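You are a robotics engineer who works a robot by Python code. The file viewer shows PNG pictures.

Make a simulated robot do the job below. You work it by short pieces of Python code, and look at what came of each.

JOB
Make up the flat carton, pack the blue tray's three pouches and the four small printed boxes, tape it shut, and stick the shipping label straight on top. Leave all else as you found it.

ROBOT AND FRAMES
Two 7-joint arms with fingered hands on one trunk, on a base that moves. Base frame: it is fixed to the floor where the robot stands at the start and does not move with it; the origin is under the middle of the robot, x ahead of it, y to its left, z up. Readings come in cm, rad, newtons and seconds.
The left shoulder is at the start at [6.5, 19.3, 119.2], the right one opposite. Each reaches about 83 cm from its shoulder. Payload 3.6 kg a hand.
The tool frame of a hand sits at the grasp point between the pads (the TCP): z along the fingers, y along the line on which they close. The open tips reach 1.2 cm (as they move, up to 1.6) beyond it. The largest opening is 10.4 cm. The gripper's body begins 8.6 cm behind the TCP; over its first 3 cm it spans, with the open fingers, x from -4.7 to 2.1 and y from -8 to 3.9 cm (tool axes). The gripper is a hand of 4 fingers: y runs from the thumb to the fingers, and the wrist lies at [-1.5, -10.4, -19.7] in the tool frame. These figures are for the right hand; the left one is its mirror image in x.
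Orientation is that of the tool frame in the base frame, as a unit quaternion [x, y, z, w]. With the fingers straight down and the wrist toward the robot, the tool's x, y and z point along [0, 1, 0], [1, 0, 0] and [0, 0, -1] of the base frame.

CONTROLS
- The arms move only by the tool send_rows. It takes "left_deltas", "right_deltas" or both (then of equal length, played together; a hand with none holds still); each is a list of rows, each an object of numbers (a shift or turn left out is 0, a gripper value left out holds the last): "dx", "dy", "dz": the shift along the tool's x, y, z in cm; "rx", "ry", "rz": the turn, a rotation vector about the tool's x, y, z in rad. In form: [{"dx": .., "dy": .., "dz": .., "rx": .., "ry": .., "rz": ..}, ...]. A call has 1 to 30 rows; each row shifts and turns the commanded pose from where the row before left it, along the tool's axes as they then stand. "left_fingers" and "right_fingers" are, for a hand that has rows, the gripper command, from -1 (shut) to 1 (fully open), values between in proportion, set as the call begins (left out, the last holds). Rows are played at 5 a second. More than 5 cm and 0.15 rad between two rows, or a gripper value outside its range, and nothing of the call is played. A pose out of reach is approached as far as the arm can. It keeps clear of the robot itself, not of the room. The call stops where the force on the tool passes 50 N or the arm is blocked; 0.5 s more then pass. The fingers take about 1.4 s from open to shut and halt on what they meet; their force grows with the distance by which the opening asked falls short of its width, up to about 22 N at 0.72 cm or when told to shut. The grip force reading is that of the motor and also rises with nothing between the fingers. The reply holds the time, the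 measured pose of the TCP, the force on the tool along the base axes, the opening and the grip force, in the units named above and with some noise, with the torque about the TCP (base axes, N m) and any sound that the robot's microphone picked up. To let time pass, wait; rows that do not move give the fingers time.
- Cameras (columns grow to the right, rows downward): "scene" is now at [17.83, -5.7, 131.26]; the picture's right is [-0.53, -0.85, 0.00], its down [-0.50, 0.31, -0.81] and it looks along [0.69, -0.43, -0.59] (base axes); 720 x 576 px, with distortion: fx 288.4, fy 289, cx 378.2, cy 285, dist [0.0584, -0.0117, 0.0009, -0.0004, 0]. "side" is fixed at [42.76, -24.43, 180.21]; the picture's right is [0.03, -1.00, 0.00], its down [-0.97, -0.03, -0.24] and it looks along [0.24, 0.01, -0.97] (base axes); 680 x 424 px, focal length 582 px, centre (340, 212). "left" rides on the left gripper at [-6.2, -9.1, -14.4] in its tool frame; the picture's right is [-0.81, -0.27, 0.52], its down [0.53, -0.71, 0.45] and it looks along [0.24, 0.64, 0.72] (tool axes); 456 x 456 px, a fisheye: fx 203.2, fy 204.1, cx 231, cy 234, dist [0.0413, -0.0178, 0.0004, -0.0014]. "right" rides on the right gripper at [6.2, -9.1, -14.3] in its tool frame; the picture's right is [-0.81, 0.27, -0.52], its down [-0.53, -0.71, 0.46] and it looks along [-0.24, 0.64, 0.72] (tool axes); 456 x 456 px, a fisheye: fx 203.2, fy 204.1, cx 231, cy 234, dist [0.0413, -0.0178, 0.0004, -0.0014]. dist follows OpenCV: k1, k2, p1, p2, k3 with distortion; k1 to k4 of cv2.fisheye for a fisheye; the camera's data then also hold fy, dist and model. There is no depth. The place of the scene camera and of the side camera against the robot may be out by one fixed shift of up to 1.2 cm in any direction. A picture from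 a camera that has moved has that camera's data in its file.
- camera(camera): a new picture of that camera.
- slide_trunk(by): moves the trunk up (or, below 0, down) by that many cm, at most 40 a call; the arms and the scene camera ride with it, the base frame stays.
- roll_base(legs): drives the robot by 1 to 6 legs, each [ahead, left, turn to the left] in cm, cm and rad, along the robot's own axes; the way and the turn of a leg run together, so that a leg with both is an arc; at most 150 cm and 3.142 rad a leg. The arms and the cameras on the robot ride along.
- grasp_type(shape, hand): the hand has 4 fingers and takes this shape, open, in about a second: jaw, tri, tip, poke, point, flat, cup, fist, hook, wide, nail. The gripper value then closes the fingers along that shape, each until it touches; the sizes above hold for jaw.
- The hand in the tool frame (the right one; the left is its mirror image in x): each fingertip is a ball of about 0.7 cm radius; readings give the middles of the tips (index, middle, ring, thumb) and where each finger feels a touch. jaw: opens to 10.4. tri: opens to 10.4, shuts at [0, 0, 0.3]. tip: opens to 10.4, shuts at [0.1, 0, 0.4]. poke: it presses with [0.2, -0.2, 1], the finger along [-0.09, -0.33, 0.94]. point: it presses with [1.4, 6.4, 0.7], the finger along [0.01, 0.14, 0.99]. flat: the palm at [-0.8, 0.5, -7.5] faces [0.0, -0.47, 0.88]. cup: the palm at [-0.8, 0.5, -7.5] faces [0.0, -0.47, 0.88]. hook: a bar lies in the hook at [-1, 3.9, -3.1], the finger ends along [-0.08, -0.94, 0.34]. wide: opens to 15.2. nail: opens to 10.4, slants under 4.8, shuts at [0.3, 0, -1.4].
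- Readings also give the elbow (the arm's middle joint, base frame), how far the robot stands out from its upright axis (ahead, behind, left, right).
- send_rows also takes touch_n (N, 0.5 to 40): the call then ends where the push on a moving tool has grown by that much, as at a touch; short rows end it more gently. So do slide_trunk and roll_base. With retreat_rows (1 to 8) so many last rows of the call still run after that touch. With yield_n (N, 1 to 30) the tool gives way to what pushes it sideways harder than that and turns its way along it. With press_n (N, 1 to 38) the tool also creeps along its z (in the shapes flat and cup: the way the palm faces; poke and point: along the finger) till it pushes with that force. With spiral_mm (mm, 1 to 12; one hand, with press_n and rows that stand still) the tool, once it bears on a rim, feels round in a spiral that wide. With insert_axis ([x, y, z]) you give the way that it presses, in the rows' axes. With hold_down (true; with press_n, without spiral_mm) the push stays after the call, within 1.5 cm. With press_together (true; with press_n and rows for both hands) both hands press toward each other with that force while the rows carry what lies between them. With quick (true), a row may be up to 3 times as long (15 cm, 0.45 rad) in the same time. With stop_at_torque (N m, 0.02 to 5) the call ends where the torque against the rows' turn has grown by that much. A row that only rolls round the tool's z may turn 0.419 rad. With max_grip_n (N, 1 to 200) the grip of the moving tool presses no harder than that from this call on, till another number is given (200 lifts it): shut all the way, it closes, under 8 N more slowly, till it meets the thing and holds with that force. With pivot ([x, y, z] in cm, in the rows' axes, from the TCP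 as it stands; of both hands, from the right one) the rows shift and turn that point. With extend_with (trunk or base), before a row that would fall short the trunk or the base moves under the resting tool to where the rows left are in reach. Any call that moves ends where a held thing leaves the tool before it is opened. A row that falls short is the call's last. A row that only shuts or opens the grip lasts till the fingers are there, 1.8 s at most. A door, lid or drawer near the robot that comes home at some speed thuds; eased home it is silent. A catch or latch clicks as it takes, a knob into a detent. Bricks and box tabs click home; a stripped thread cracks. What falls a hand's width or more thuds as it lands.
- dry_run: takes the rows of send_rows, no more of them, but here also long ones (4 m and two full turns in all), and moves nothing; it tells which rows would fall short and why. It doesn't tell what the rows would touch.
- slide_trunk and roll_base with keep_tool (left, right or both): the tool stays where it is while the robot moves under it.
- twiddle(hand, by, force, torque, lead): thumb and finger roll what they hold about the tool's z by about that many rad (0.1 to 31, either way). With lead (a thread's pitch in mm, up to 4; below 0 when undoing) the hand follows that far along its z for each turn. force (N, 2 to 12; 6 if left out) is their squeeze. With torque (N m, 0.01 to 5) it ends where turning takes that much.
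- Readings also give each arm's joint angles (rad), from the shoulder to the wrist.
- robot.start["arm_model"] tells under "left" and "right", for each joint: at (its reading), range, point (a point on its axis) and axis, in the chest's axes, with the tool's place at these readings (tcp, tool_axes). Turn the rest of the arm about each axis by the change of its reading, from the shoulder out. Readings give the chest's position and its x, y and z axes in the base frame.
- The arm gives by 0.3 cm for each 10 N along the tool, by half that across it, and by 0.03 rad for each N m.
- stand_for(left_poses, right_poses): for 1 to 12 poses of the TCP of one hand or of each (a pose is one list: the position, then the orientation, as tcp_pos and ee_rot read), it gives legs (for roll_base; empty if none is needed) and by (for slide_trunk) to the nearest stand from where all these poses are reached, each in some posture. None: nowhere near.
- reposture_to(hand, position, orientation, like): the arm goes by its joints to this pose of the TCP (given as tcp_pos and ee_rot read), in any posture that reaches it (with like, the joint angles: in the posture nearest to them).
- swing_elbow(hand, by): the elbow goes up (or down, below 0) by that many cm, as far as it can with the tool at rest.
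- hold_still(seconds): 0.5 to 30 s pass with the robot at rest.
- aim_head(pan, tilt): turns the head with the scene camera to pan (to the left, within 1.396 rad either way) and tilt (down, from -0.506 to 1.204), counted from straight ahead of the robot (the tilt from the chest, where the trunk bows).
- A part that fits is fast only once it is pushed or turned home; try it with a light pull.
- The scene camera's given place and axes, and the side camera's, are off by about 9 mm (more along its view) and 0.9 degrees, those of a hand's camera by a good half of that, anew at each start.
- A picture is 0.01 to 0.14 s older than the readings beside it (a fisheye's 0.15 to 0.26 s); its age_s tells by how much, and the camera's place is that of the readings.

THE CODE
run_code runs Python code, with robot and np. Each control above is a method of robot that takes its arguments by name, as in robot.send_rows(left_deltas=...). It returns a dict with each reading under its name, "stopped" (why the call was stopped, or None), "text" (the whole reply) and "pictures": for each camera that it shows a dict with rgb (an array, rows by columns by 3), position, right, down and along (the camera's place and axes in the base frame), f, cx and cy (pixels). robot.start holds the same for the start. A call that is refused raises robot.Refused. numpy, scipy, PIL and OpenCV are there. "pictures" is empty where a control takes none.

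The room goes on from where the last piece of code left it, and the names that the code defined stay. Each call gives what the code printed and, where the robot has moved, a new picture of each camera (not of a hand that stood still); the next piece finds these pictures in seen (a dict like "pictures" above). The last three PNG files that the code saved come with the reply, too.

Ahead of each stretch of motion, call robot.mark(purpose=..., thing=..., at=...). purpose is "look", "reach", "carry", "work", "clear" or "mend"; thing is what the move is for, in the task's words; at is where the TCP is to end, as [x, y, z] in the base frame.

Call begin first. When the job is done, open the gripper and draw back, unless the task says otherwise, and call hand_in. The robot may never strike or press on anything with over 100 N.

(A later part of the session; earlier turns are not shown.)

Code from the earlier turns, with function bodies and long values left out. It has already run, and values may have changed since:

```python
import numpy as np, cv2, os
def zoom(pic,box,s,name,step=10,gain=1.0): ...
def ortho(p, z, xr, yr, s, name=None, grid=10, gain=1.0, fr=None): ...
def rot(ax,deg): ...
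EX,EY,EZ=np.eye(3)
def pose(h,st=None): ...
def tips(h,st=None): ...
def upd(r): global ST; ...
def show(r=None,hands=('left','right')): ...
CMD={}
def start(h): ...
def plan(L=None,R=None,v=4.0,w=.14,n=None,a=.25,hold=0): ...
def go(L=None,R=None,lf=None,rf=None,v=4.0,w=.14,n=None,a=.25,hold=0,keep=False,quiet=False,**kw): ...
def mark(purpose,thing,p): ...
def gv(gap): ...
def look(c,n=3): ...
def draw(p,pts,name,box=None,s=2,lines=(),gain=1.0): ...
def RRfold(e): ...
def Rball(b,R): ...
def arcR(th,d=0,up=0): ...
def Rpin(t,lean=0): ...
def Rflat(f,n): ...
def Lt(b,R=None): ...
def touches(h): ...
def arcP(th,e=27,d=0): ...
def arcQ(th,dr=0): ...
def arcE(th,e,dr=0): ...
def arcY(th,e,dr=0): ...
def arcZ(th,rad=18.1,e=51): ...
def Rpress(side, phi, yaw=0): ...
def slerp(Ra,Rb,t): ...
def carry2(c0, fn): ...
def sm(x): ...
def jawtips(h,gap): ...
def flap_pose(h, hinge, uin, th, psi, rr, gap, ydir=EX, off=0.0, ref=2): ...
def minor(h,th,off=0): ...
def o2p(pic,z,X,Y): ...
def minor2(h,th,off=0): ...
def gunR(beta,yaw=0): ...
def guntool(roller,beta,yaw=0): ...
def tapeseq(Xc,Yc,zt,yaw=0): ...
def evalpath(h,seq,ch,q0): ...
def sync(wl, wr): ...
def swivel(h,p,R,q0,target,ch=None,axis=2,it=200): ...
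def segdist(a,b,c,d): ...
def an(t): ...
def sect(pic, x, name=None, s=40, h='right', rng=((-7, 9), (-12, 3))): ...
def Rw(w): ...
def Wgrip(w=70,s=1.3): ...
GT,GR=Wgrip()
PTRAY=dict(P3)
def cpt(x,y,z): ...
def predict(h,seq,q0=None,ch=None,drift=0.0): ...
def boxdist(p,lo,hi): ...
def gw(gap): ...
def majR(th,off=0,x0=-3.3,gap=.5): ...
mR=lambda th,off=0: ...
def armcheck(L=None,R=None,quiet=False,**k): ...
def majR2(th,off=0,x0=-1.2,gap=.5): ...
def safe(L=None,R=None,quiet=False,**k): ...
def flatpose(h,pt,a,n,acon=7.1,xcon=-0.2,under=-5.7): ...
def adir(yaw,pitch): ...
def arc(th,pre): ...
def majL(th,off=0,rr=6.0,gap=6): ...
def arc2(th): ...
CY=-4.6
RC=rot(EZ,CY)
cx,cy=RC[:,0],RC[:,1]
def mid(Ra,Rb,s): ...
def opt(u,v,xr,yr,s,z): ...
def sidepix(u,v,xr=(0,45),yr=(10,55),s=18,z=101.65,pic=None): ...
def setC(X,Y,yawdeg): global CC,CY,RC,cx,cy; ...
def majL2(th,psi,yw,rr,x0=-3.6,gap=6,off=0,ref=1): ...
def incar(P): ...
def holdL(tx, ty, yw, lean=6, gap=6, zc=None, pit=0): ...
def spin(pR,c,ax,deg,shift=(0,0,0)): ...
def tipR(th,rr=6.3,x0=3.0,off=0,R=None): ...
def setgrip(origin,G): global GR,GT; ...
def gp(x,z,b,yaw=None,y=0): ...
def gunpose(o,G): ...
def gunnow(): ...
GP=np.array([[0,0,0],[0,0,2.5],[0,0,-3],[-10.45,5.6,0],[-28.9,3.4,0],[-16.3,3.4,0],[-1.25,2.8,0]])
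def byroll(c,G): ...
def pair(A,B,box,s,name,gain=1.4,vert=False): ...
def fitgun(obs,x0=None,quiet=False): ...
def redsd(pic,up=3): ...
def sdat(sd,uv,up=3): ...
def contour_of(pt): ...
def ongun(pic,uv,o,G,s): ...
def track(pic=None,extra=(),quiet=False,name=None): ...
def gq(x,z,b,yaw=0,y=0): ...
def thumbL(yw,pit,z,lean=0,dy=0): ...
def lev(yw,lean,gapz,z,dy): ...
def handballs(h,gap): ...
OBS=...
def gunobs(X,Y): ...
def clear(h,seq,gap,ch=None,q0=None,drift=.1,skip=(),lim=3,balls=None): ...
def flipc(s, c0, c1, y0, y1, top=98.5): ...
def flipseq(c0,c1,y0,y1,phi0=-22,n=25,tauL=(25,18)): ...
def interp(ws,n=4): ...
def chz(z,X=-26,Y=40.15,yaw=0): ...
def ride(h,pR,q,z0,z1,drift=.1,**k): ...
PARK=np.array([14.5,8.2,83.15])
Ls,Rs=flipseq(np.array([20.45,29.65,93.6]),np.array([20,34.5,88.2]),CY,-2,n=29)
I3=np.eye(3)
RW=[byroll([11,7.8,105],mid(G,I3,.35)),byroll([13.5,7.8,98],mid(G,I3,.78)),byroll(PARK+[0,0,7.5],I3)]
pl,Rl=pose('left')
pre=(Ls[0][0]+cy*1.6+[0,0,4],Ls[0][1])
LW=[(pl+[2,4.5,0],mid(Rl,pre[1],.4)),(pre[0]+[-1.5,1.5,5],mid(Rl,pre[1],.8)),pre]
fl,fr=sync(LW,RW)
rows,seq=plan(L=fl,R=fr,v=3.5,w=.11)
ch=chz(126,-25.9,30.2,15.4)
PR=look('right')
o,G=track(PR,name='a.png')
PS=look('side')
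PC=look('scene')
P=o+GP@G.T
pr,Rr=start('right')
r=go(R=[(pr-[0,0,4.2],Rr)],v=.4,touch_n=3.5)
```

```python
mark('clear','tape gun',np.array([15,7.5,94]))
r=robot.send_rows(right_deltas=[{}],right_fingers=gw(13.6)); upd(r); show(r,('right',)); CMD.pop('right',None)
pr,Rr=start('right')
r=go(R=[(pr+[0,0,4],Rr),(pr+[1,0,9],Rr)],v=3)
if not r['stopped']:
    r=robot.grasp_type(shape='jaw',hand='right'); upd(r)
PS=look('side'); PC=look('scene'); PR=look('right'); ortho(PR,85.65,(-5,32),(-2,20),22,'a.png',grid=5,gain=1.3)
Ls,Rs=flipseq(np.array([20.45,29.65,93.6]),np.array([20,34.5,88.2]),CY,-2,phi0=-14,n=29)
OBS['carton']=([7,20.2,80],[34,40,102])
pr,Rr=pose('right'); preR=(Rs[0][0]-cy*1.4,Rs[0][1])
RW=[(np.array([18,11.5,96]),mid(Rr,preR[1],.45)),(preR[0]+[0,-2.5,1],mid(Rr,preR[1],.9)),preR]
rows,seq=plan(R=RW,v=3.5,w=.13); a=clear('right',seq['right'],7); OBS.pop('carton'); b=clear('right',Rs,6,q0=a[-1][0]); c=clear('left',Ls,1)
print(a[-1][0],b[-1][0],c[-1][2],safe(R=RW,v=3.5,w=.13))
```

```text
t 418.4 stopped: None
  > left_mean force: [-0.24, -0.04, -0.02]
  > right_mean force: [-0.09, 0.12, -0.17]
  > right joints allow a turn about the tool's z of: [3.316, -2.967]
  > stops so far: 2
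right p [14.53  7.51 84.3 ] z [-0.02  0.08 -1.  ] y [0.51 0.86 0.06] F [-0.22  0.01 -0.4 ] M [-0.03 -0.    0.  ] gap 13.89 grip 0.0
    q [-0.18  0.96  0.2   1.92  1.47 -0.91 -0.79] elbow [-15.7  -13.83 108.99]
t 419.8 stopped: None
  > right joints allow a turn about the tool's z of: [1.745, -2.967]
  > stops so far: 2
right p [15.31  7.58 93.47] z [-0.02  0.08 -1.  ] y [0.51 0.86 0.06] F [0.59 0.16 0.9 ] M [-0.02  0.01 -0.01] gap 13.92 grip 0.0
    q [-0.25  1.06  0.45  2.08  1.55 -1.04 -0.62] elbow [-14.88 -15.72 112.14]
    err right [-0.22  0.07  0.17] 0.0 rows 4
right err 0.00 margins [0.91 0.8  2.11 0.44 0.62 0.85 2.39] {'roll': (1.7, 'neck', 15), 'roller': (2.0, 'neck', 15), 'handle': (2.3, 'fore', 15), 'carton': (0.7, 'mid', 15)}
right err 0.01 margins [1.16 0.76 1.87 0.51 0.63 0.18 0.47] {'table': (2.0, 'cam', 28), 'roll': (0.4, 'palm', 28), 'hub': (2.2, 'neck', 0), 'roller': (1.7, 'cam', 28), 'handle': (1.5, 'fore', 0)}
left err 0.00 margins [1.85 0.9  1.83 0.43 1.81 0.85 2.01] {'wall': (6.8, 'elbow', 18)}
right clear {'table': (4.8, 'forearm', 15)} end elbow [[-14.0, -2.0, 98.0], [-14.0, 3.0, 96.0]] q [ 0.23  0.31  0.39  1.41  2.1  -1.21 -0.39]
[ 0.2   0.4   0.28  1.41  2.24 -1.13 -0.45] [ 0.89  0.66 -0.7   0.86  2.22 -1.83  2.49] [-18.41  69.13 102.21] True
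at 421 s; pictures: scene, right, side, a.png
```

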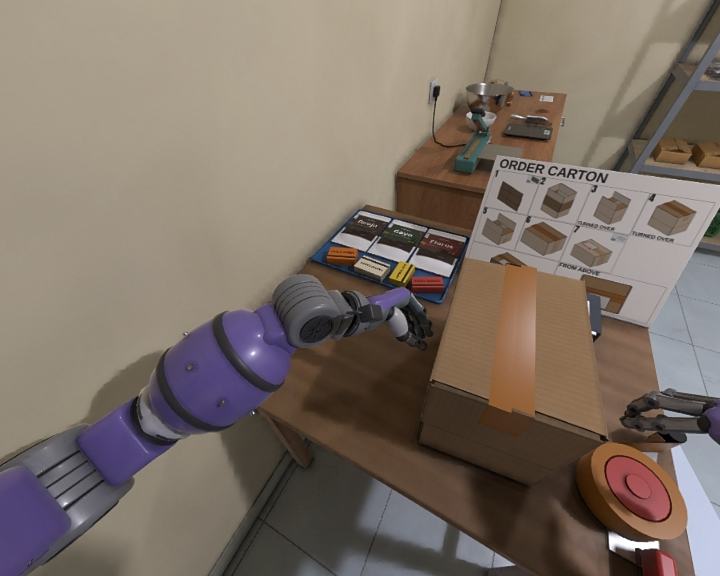

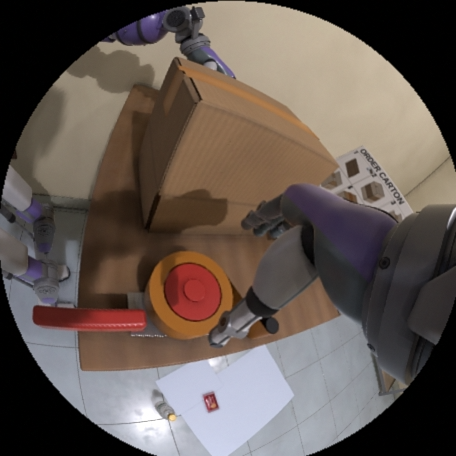

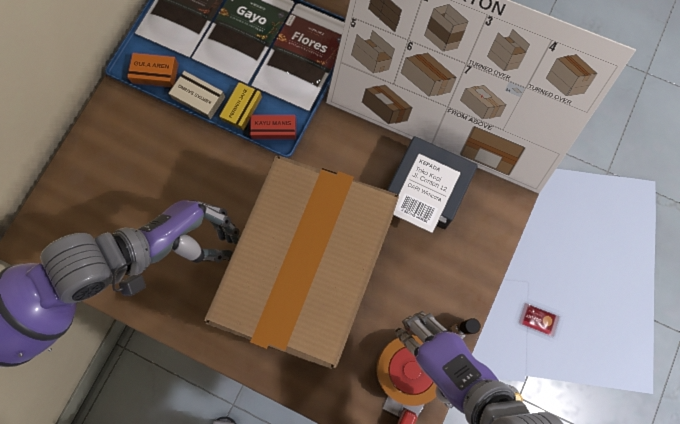

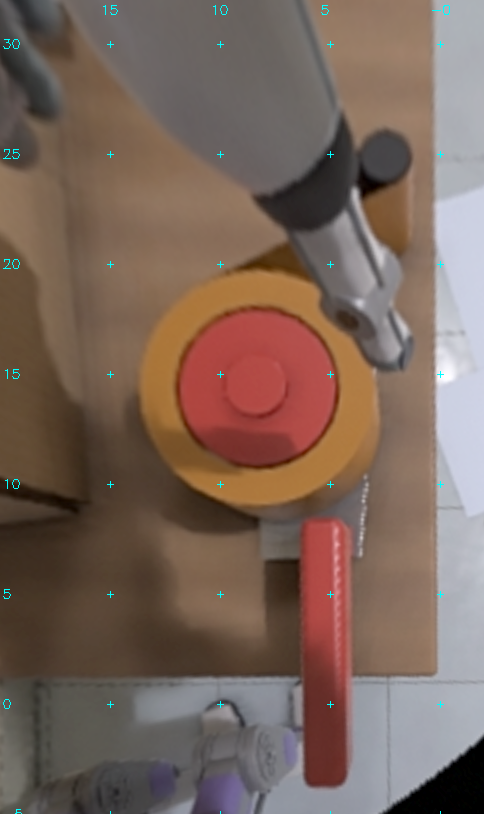

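```python
c0=np.array([20.45,29.65,93.6]); c1=np.array([20.5,35.5,88.2])
Ls,Rs=flipseq(c0.copy(),c1,CY,-2,phi0=-14,n=29)
pl,Rl=start('left')
RW2=RW+[(Rs[0][0]-cy*.15,Rs[0][1])]; LW2=[(pl,Rl)]*3+[(Ls[0][0]+cy*.15,Ls[0][1])]
fl,fr=sync(LW2,RW2)
mark('reach','carton',Rs[0][0])
if safe(L=fl,R=fr,v=3.2,w=.13,quiet=True):
    r=go(L=fl,R=fr,v=3.2,w=.13,rf=gv(6))
    print(incar(tips('left')),incar(tips('right')))
```

```text
t 424.3 stopped: None
  > left_touch: [[-0.98, 1.26, 1.14], -, -, -]
  > right_touch: [-, -, -, [0.38, -4.32, 1.18]]
  > left joints allow a turn about the tool's z of: [3.491, -2.269]
  > right joints allow a turn about the tool's z of: [3.142, -1.047]
  > stops so far: 2
left p [18.39 40.29 93.41] z [ 0.08 -0.64 -0.77] y [ 0.99  0.13 -0.  ] F [-0.06  2.51  0.2 ] M [ 0.03 -0.03  0.06] gap 0.82 grip 0.0
    q [ 0.7   0.49 -0.67  1.99  0.66 -1.01  0.93] elbow [-18.28  65.82  99.86]
right p [21.61 19.18 93.5 ] z [-0.09  1.    0.01] y [0.97 0.09 0.25] F [ 0.72 -1.32  0.5 ] M [-0.02  0.    0.04] gap 6.05 grip 0.0
    q [ 0.19  0.45  0.18  1.41  2.33 -1.06 -0.52] elbow [-14.06  -0.95  97.35]
    err left [ 0.16  0.02 -0.11] 0.3 rows 16
    err right [ 0.18  0.01 -0.1 ] 0.5 rows 16
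[[ 0.15 10.09 93.51]
 [ 0.18 11.44 92.39]
 [ 0.13 12.89 91.51]
 [-2.34 10.5  93.15]] [[  3.65 -10.21  94.96]
 [  4.04 -10.12  93.28]
 [  4.55 -10.47  91.82]
 [ -3.54 -10.22  92.54]]
at 424 s; pictures: scene, right, left, side
```

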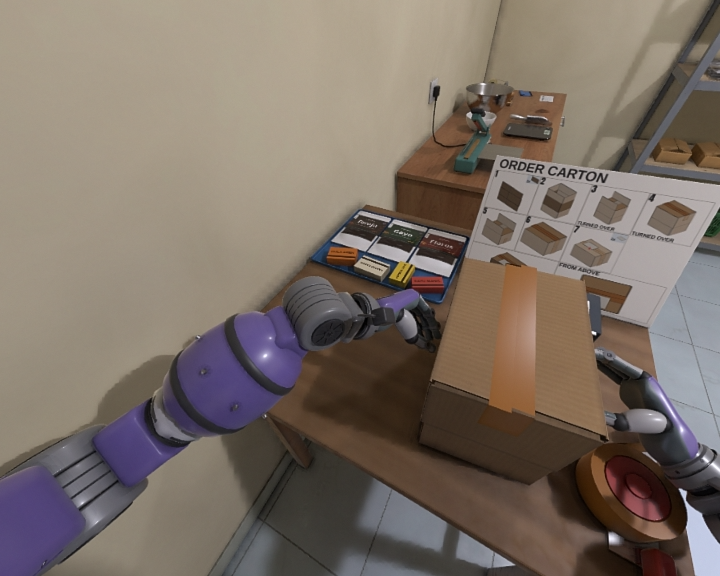

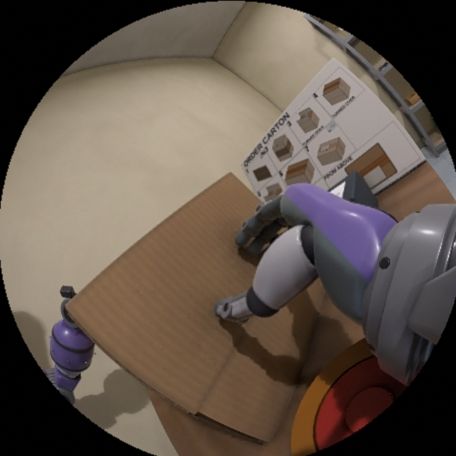

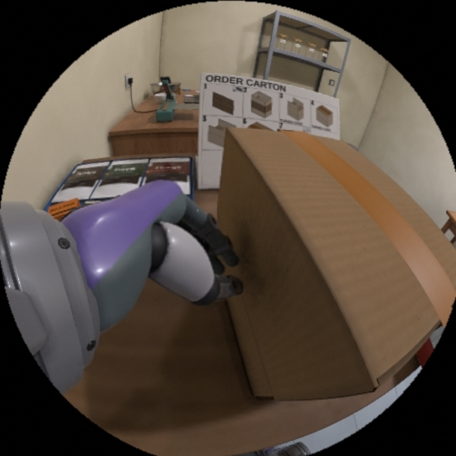

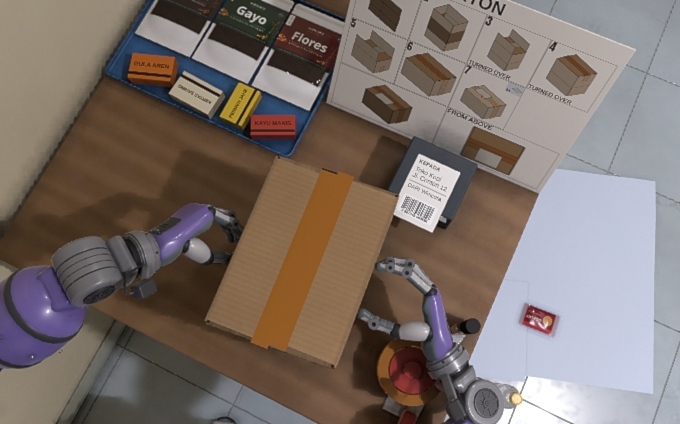

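```python
pl,Rl=start('left'); pr,Rr=start('right')
mark('carry','carton',Rs[-1][0])
r=go(L=[(pl-cy*.33,Rl)],R=[(pr+cy*.33,Rr)],n=2,hold=2)
print(incar(tips('left')),incar(tips('right')))
```

```text
t 425.1 stopped: None
  > left_mean force: [2.45, 6.17, 0.17]
  > left_touch: [[-0.94, 1.17, 1.21], -, -, -]
  > right_mean force: [-2.21, -5.94, -0.02]
  > right_touch: [[1.02, 4.06, 1.19], [-0.91, 3.6, 1.24], -, [0.41, -4.23, 1.09]]
  > left joints allow a turn about the tool's z of: [3.491, -2.269]
  > right joints allow a turn about the tool's z of: [3.142, -1.047]
  > stops so far: 2
left p [18.41 40.21 93.6 ] z [ 0.08 -0.63 -0.77] y [0.99 0.13 0.  ] F [-0.56  6.46 -0.5 ] M [0.   0.   0.09] gap 0.87 grip 0.0
    q [ 0.7   0.49 -0.67  1.99  0.66 -1.02  0.93] elbow [-18.26  65.5  100.04]
right p [21.61 19.23 93.49] z [-0.09  1.    0.01] y [0.97 0.09 0.24] F [ 0.36 -7.21  0.5 ] M [ 0.02 -0.01  0.01] gap 5.89 grip 0.1
    q [ 0.19  0.44  0.18  1.42  2.33 -1.05 -0.51] elbow [-14.06  -0.95  97.35]
    err left [-0.01  0.25  0.19] 0.5 rows 4
    err right [ 0.03 -0.28 -0.01] 0.2 rows 4
[[ 0.11 10.15 93.58]
 [ 0.2  11.37 92.59]
 [ 0.16 12.82 91.73]
 [-2.33 10.43 93.33]] [[  3.67 -10.16  94.94]
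 [  4.05 -10.18  93.3 ]
 [  4.55 -10.43  91.79]
 [ -3.47 -10.26  92.58]]
at 425 s; pictures: scene, side
```

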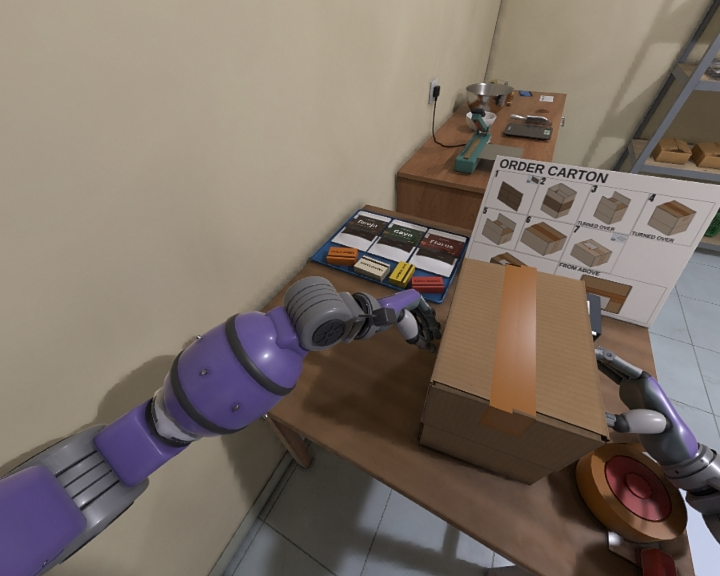

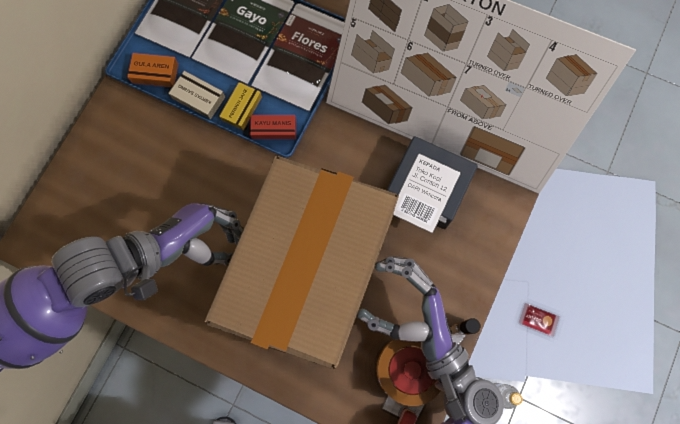

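```python
pl,Rl=start('left'); pr,Rr=start('right')
PLs=(pl-cy*.36-[0,0,.2],Rl); PRs=(pr+cy*.36,Rr)
sm=lambda x:(lambda t:t*t*(3-2*t))(np.clip(x,0,1))
vel=np.r_[0,0,.2,.45,.7,.9,np.ones(17),.9,.7,.45,.2,.05,0,0]; PH=np.r_[0,np.cumsum(vel)/vel.sum()*180]; print(len(vel),np.radians(np.diff(PH).max()))
def flipQ(s):
    phi=np.interp(s*30,range(31),PH); f=np.radians(phi)
    low=max(12.9*abs(np.sin(f))+(c0[2]-80.05)*np.cos(f),12.9*abs(np.sin(f))-8.25*np.cos(f))
    c=c0+(c1-c0)*sm((s-.05)/.75); env=np.interp(phi,[0,15,40,90,120,150,170,180],[c0[2],c0[2]+2.9,99.0,97.5,95.5,93.7,90.4,88.3])
    c[2]=max(env,80.05+low)+1.6*sm(s/.1)*sm((1-s)/.13)-.15*sm((s-.9)/.1)
    dy=(-2-CY)*sm((s-.05)/.8); return c,rot(EZ,CY+dy)@rot(EY,phi)@rot(EZ,-CY),rot(EZ,dy)
fR=lambda s:(lambda c,Q,Z:(c+Q@(PRs[0]-c0),Q@PRs[1]))(*flipQ(s))
fL=lambda s:(lambda c,Q,Z:(c+Z@(PLs[0]-c0),Z@PLs[1]))(*flipQ(s))
cor=np.array([[x,y,z] for x in(-12.9,12.9) for y in(-9.3,9.3) for z in(-13.55,8.25)])@RC.T
W=np.array([flipQ(s)[0]+cor@flipQ(s)[1].T for s in np.linspace(0,1,31)]); print(W[...,2].min(1).round(1),W[...,0].min(),W[...,0].max())
_=clear('right',[fR(s) for s in np.linspace(0,1,31)],6); _=clear('left',[fL(s) for s in np.linspace(0,1,31)],1)
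r=go(L=[PLs],R=[PRs],n=2,hold=1)
print(safe(L=fL,R=fR,n=30,a=.001))
rows,seq=plan(L=fL,R=fR,n=30,a=.001); print({h:len(v) for h,v in rows.items()} if isinstance(rows,dict) else rows)
```

```text
30 0.1457815616514988
[80.  80.5 81.2 81.6 81.6 81.6 81.6 81.6 81.6 81.8 81.7 82.1 82.8 83.9 85.3 85.4 83.9 82.7 81.9 81.6 81.6 81.6 81.6 81.6 81.6 81.6 81.6 81.4 80.8
 80.2 79.9] 1.21948412952327 36.3680253945711
right err 0.01 margins [1.16 0.82 1.8  0.52 0.55 0.21 0.46] {'table': (2.2, 'cam', 30), 'roll': (0.4, 'wrist', 0), 'hub': (1.9, 'neck', 0), 'roller': (1.9, 'neck', 0), 'handle': (1.8, 'fore', 0)}
left err 0.00 margins [1.85 0.88 1.83 0.44 1.79 0.85 2.01] {'wall': (6.5, 'elbow', 21)}
t 426.2 stopped: None
  > left_touch: [[-0.95, 1.01, 1.13], -, -, -]
  > right_touch: [-, [-0.86, 3.54, 1.24], -, [0.37, -4.33, 1.18]]
  > left joints allow a turn about the tool's z of: [3.491, -2.269]
  > right joints allow a turn about the tool's z of: [3.142, -1.047]
  > stops so far: 2
left p [18.38 40.24 93.62] z [ 0.09 -0.63 -0.77] y [0.99 0.14 0.  ] F [-0.13 14.59  1.5 ] M [0.01 0.   0.17] gap 0.87 grip 0.0
    q [ 0.7   0.48 -0.67  1.99  0.65 -1.02  0.94] elbow [-18.19  66.12  99.87]
right p [21.63 19.22 93.48] z [-0.09  1.    0.  ] y [0.97 0.09 0.25] F [  0.2  -13.79  -0.5 ] M [-0.07  0.1   0.19] gap 6.04 grip 0.0
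    q [ 0.19  0.45  0.18  1.42  2.33 -1.05 -0.51] elbow [-14.13  -0.72  97.56]
    err left [-0.07  0.39  0.22] 0.5 rows 3
    err right [ 0.06 -0.37 -0.01] 0.3 rows 3
left clear {'wall': (7.0, 'elbow', 21), 'carton': (8.4, 'wrist', 0)} end elbow [[-18.0, 68.0, 101.0], [-18.0, 70.0, 104.0]] q [ 0.83  0.65 -0.83  1.7   1.09 -0.72  0.56]
right clear {'table': (4.8, 'wrist', 0), 'carton': (8.4, 'forearm', 31)} end elbow [[4.0, -0.0, 106.0], [3.0, 1.0, 105.0]] q [ 0.91  0.64 -0.73  0.85  2.23 -1.81  2.5 ]
True
{'left': 32, 'right': 32}
at 426 s; pictures: scene, side
```

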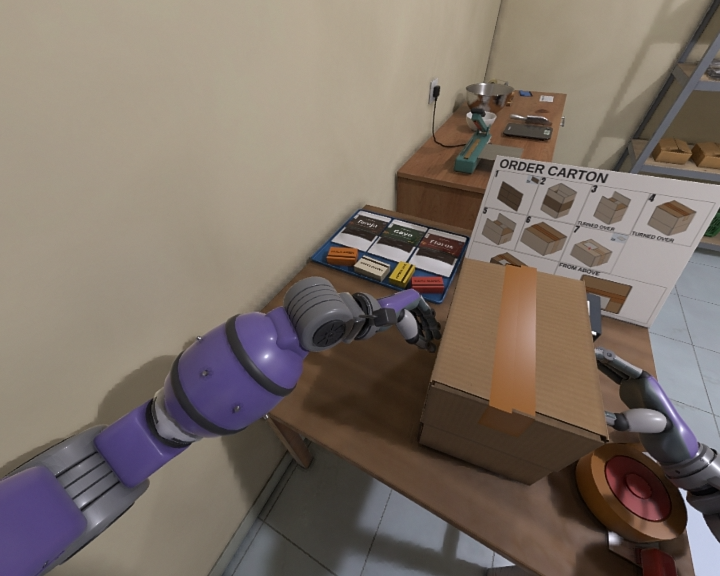

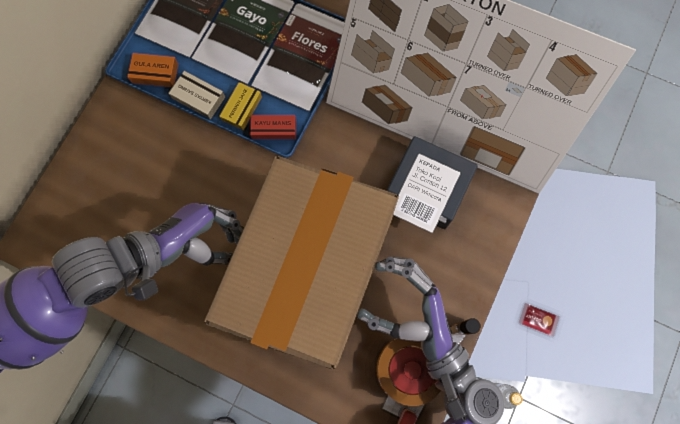

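```python
r=go(L=lambda s:fL(s*.9),R=lambda s:fR(s*.9),n=29,a=.001)
print(tips('left'),tips('right'))
PS=look('side'); PC=look('scene'); PL=look('left'); PR=look('right')
c,Q,Z=flipQ(.9); Wc=c+cor@Q.T
ed=[(Wc[i],Wc[j]) for i in range(8) for j in range(i) if bin(i^j).count('1')==1]
draw(PC,[],'a.png',(360,200,680,520),3,lines=ed,gain=1.3); draw(PL,[],'b.png',(0,0,456,456),2,lines=ed,gain=1.3)
```

```text
t 432.5 stopped: None
  > left_touch: [[-0.85, 1.37, 0.84], -, -, [-0.25, -1.62, 1.27]]
  > right_touch: [[1.01, 3.67, 1.1], -, -, [0.43, -4.22, 1.1]]
  > left joints allow a turn about the tool's z of: [1.92, -2.967]
  > right joints allow a turn about the tool's z of: [0.524, -4.363]
  > stops so far: 2
left p [19.8  46.07 89.4 ] z [ 0.   -0.63 -0.78] y [ 1.  0. -0.] F [ 0.33 16.68 -1.  ] M [0.02 0.01 0.23] gap 0.92 grip 0.0
    q [ 0.74  0.56 -0.62  1.72  1.03 -0.89  0.49] elbow [-18.15  67.73 101.21]
right p [19.9  25.11 89.84] z [ 0.04  1.   -0.01] y [-0.97  0.04 -0.25] F [ -0.03 -17.09  -0.4 ] M [-0.05 -0.07 -0.25] gap 5.72 grip 0.0
    q [ 0.98  0.76 -0.96  0.96  2.43 -1.7   2.49] elbow [  3.79  -1.97 106.85]
    err left [-0.02  0.2  -0.18] 0.6 rows 29
    err right [-0.06 -0.27 -0.05] 0.7 rows 29
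[[21.04 45.29 89.46]
 [21.07 46.7  88.39]
 [21.07 48.16 87.54]
 [18.51 45.84 89.14]] [[16.78 25.63 88.44]
 [16.17 25.6  89.94]
 [15.53 25.38 91.5 ]
 [23.58 25.26 90.84]]
at 432 s; pictures: scene, right, left, side, a.png, b.png
```

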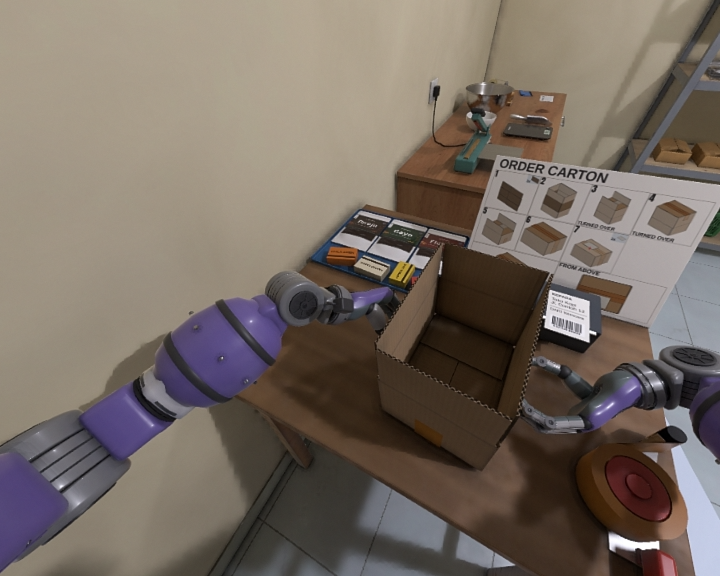

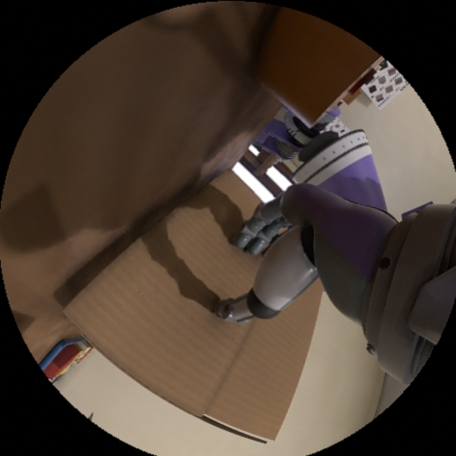

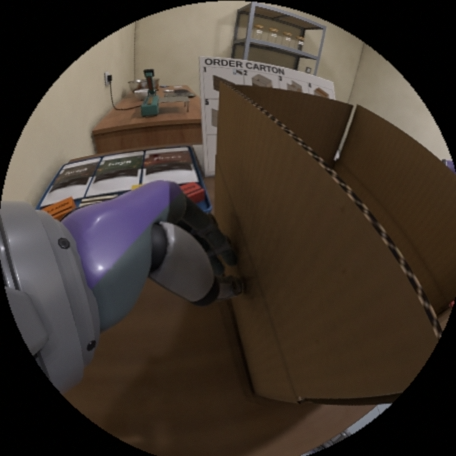

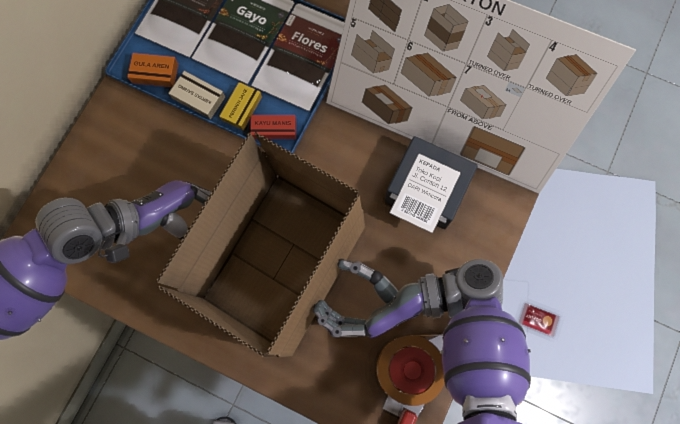

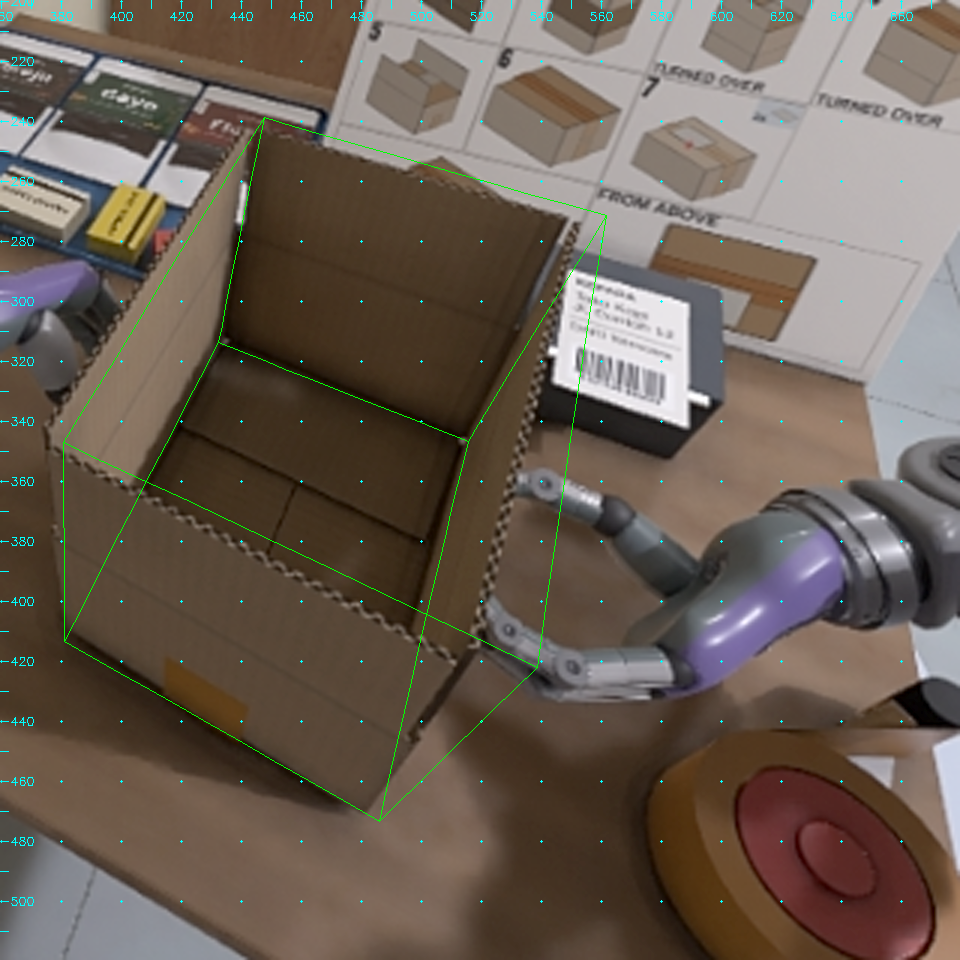

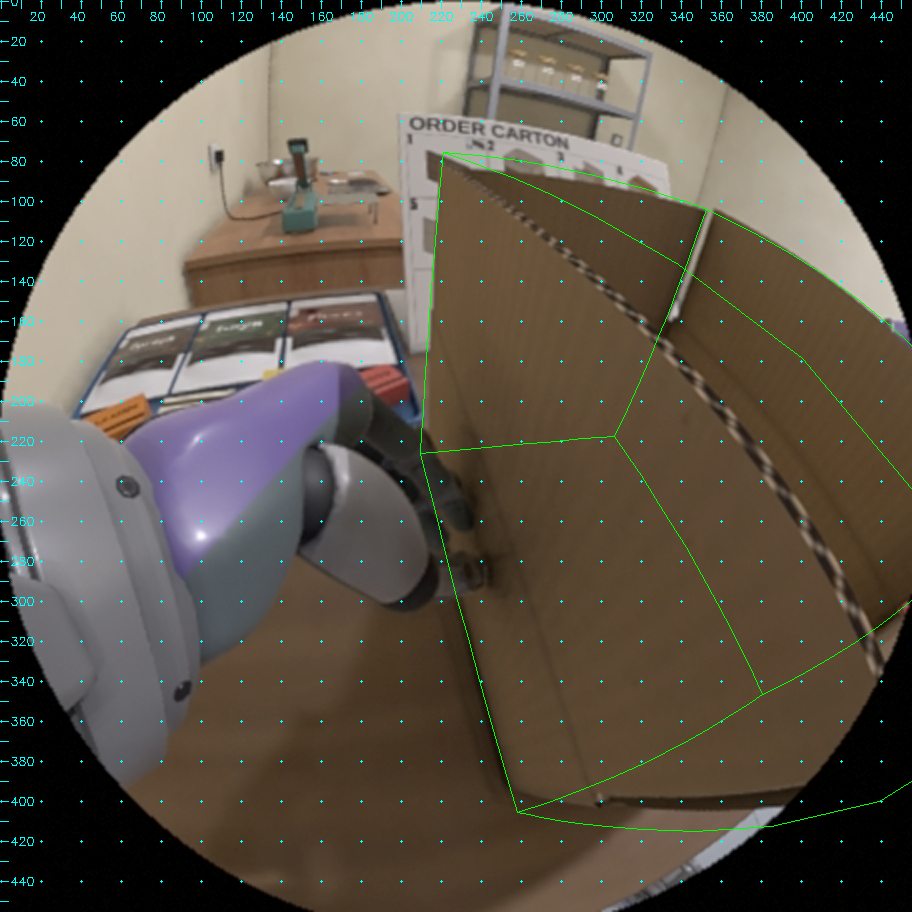

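```python
pl,Rl=start('left'); pr,Rr=start('right'); n_=rot(EZ,-2)@EY
r=go(L=[(pl+[0,0,-1.0],Rl),(pl+[0,0,-1.35]+n_*.25,Rl)],R=[(pr+[0,0,-1.1],Rr),(pr+[0,0,-1.7]-n_*.25,Rr)],n=5)
if not r['stopped']:
    mark('clear','carton',pr+[0,-3,1])
    pl,Rl=start('left'); pr,Rr=start('right')
    r=go(L=[(pl+n_*1.0,Rl),(pl+n_*3+[0,0,1.5],Rl)],R=[(pr-n_*1.0,Rr),(pr-n_*2.5+[0,0,2.5],Rr)],n=5,lf=gv(2.5),rf=gv(7))
PS=look('side'); PC=look('scene'); ortho(PS,101.8,(0,45),(15,60),18,'a.png',grid=5,gain=1.3); ortho(PS,83,(33,73),(40,85),20,'b.png',grid=5,gain=1.3)
```

```text
t 434.0 stopped: None
  > left_touch: [[-0.92, 1.14, 0.9], -, -, [-0.37, -1.62, 1.18]]
  > right_touch: [[1.03, 3.76, 1.17], [-0.84, 3.48, 1.06], -, [0.21, -4.51, 1.09]]
  > left joints allow a turn about the tool's z of: [1.745, -2.793]
  > right joints allow a turn about the tool's z of: [0.349, -4.189]
  > stops so far: 2
left p [20.03 46.   88.38] z [ 0.   -0.64 -0.77] y [ 1. -0.  0.] F [ 0.23 14.76  6.5 ] M [-0.07 -0.1   0.12] gap 1.05 grip 0.1
    q [ 0.73  0.55 -0.63  1.69  1.05 -0.86  0.45] elbow [-18.05  67.78 101.06]
right p [19.87 24.98 88.07] z [ 0.04  1.   -0.  ] y [-0.97  0.04 -0.25] F [ -0.24 -15.2    3.5 ] M [ 0.09 -0.   -0.31] gap 5.81 grip 0.3
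    q [ 0.98  0.71 -0.96  0.86  2.4  -1.73  2.43] elbow [  4.03  -0.78 106.47]
    err left [ 0.22 -0.32  0.33] 0.7 rows 5
    err right [-0.02  0.12 -0.07] 0.6 rows 5
t 435.5 stopped: None
  > left joints allow a turn about the tool's z of: [1.745, -2.793]
  > right joints allow a turn about the tool's z of: [0.349, -4.363]
  > stops so far: 2
left p [19.84 48.47 89.4 ] z [-0.01 -0.64 -0.77] y [ 1.   -0.01 -0.  ] F [0.29 0.8  0.2 ] M [ 0.02 -0.    0.01] gap 2.66 grip 0.1
    q [ 0.75  0.59 -0.6   1.69  1.14 -0.88  0.4 ] elbow [-18.7   69.18 102.03]
right p [19.85 23.3  90.79] z [ 0.03  1.   -0.01] y [-0.97  0.03 -0.25] F [-0.73 -0.56 -0.3 ] M [-0.04 -0.02  0.  ] gap 6.85 grip 0.1
    q [ 0.97  0.79 -0.94  0.97  2.43 -1.74  2.48] elbow [  3.57  -2.71 107.81]
    err left [-0.3  -0.53 -0.48] 0.7 rows 5
    err right [0.06 0.82 0.22] 0.7 rows 5
at 435 s; pictures: scene, right, left, side, a.png, b.png
```

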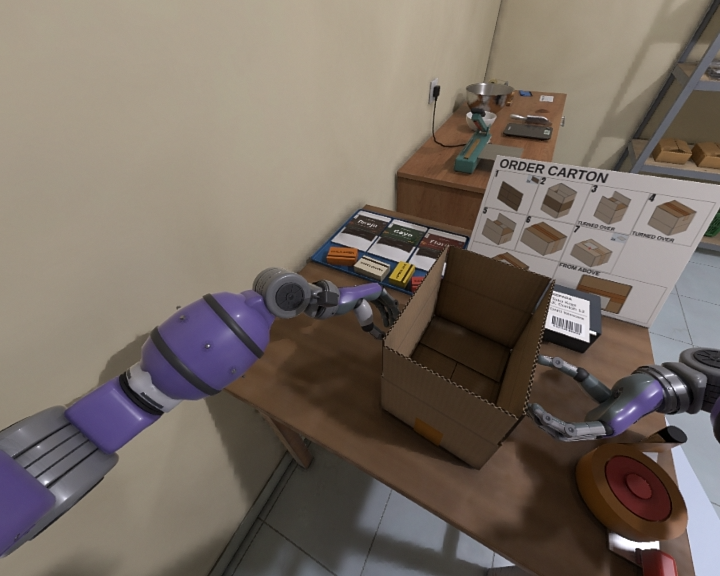

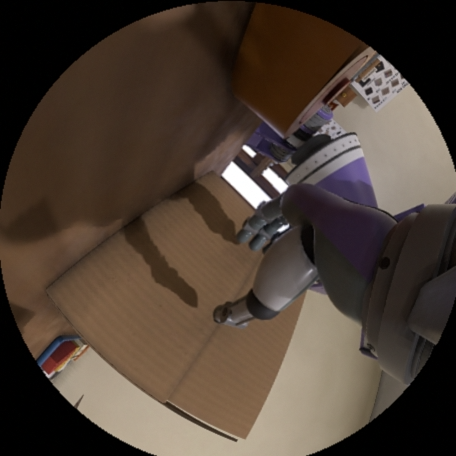

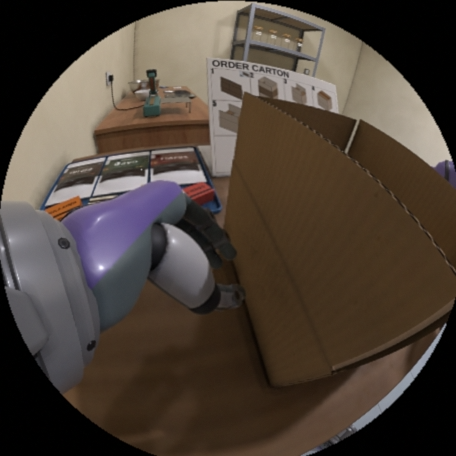

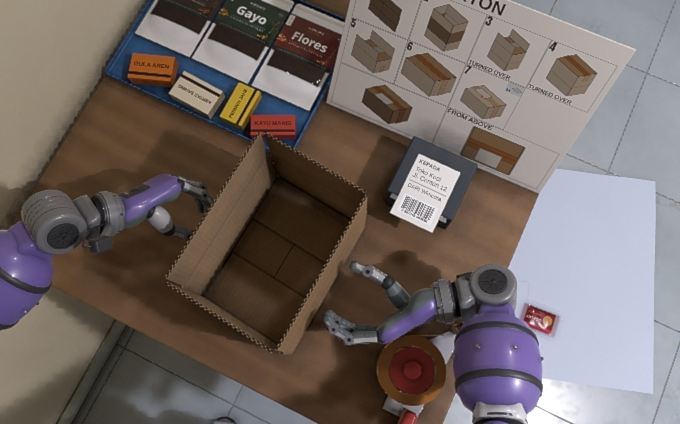

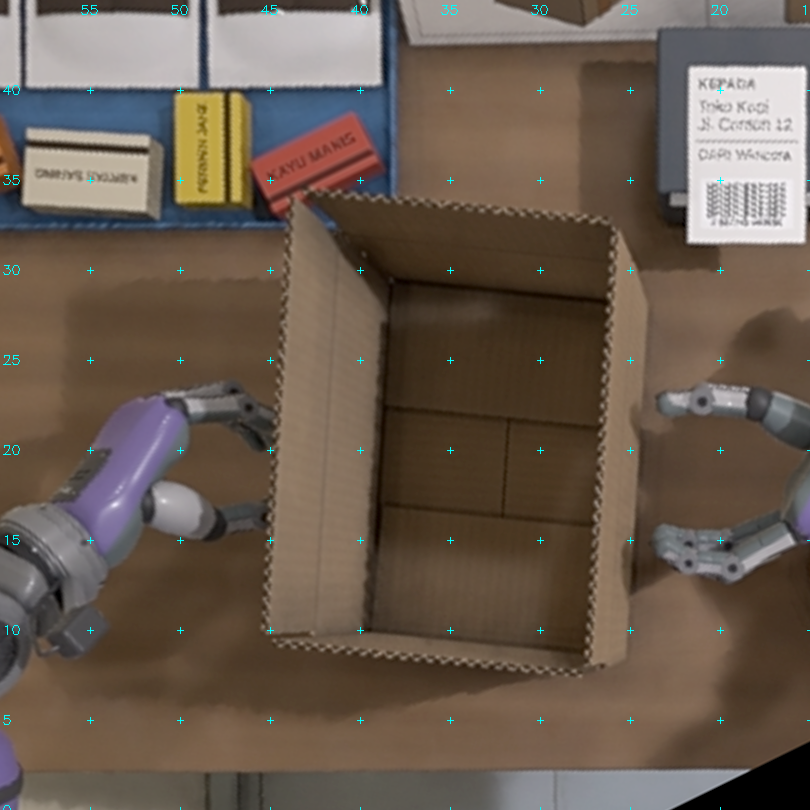

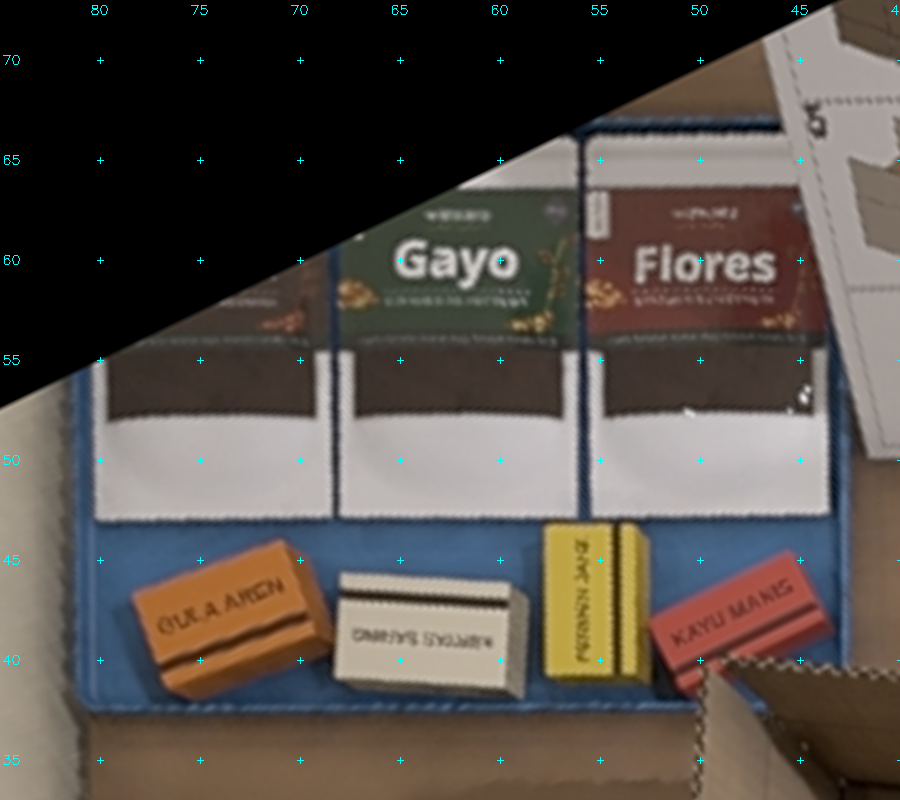

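```python
PL=look('left',6); PC=look('scene',6); PS=look('side',6)
zoom(PL,(35,135,225,235),6,'a.png',gain=1.3); zoom(PC,(300,195,480,310),6,'b.png',gain=1.2); zoom(PS,(95,0,350,165),4.4,'c.png',gain=1.2)
print(type(PTRAY),PL['position'],PC['position'],PS['position'])
```

```text
<class 'dict'> [ 10.76  52.51 104.47] [-10.44  36.31 135.19] [ 10.75  18.91 180.66]
at 435 s; pictures: a.png, b.png, c.png
```

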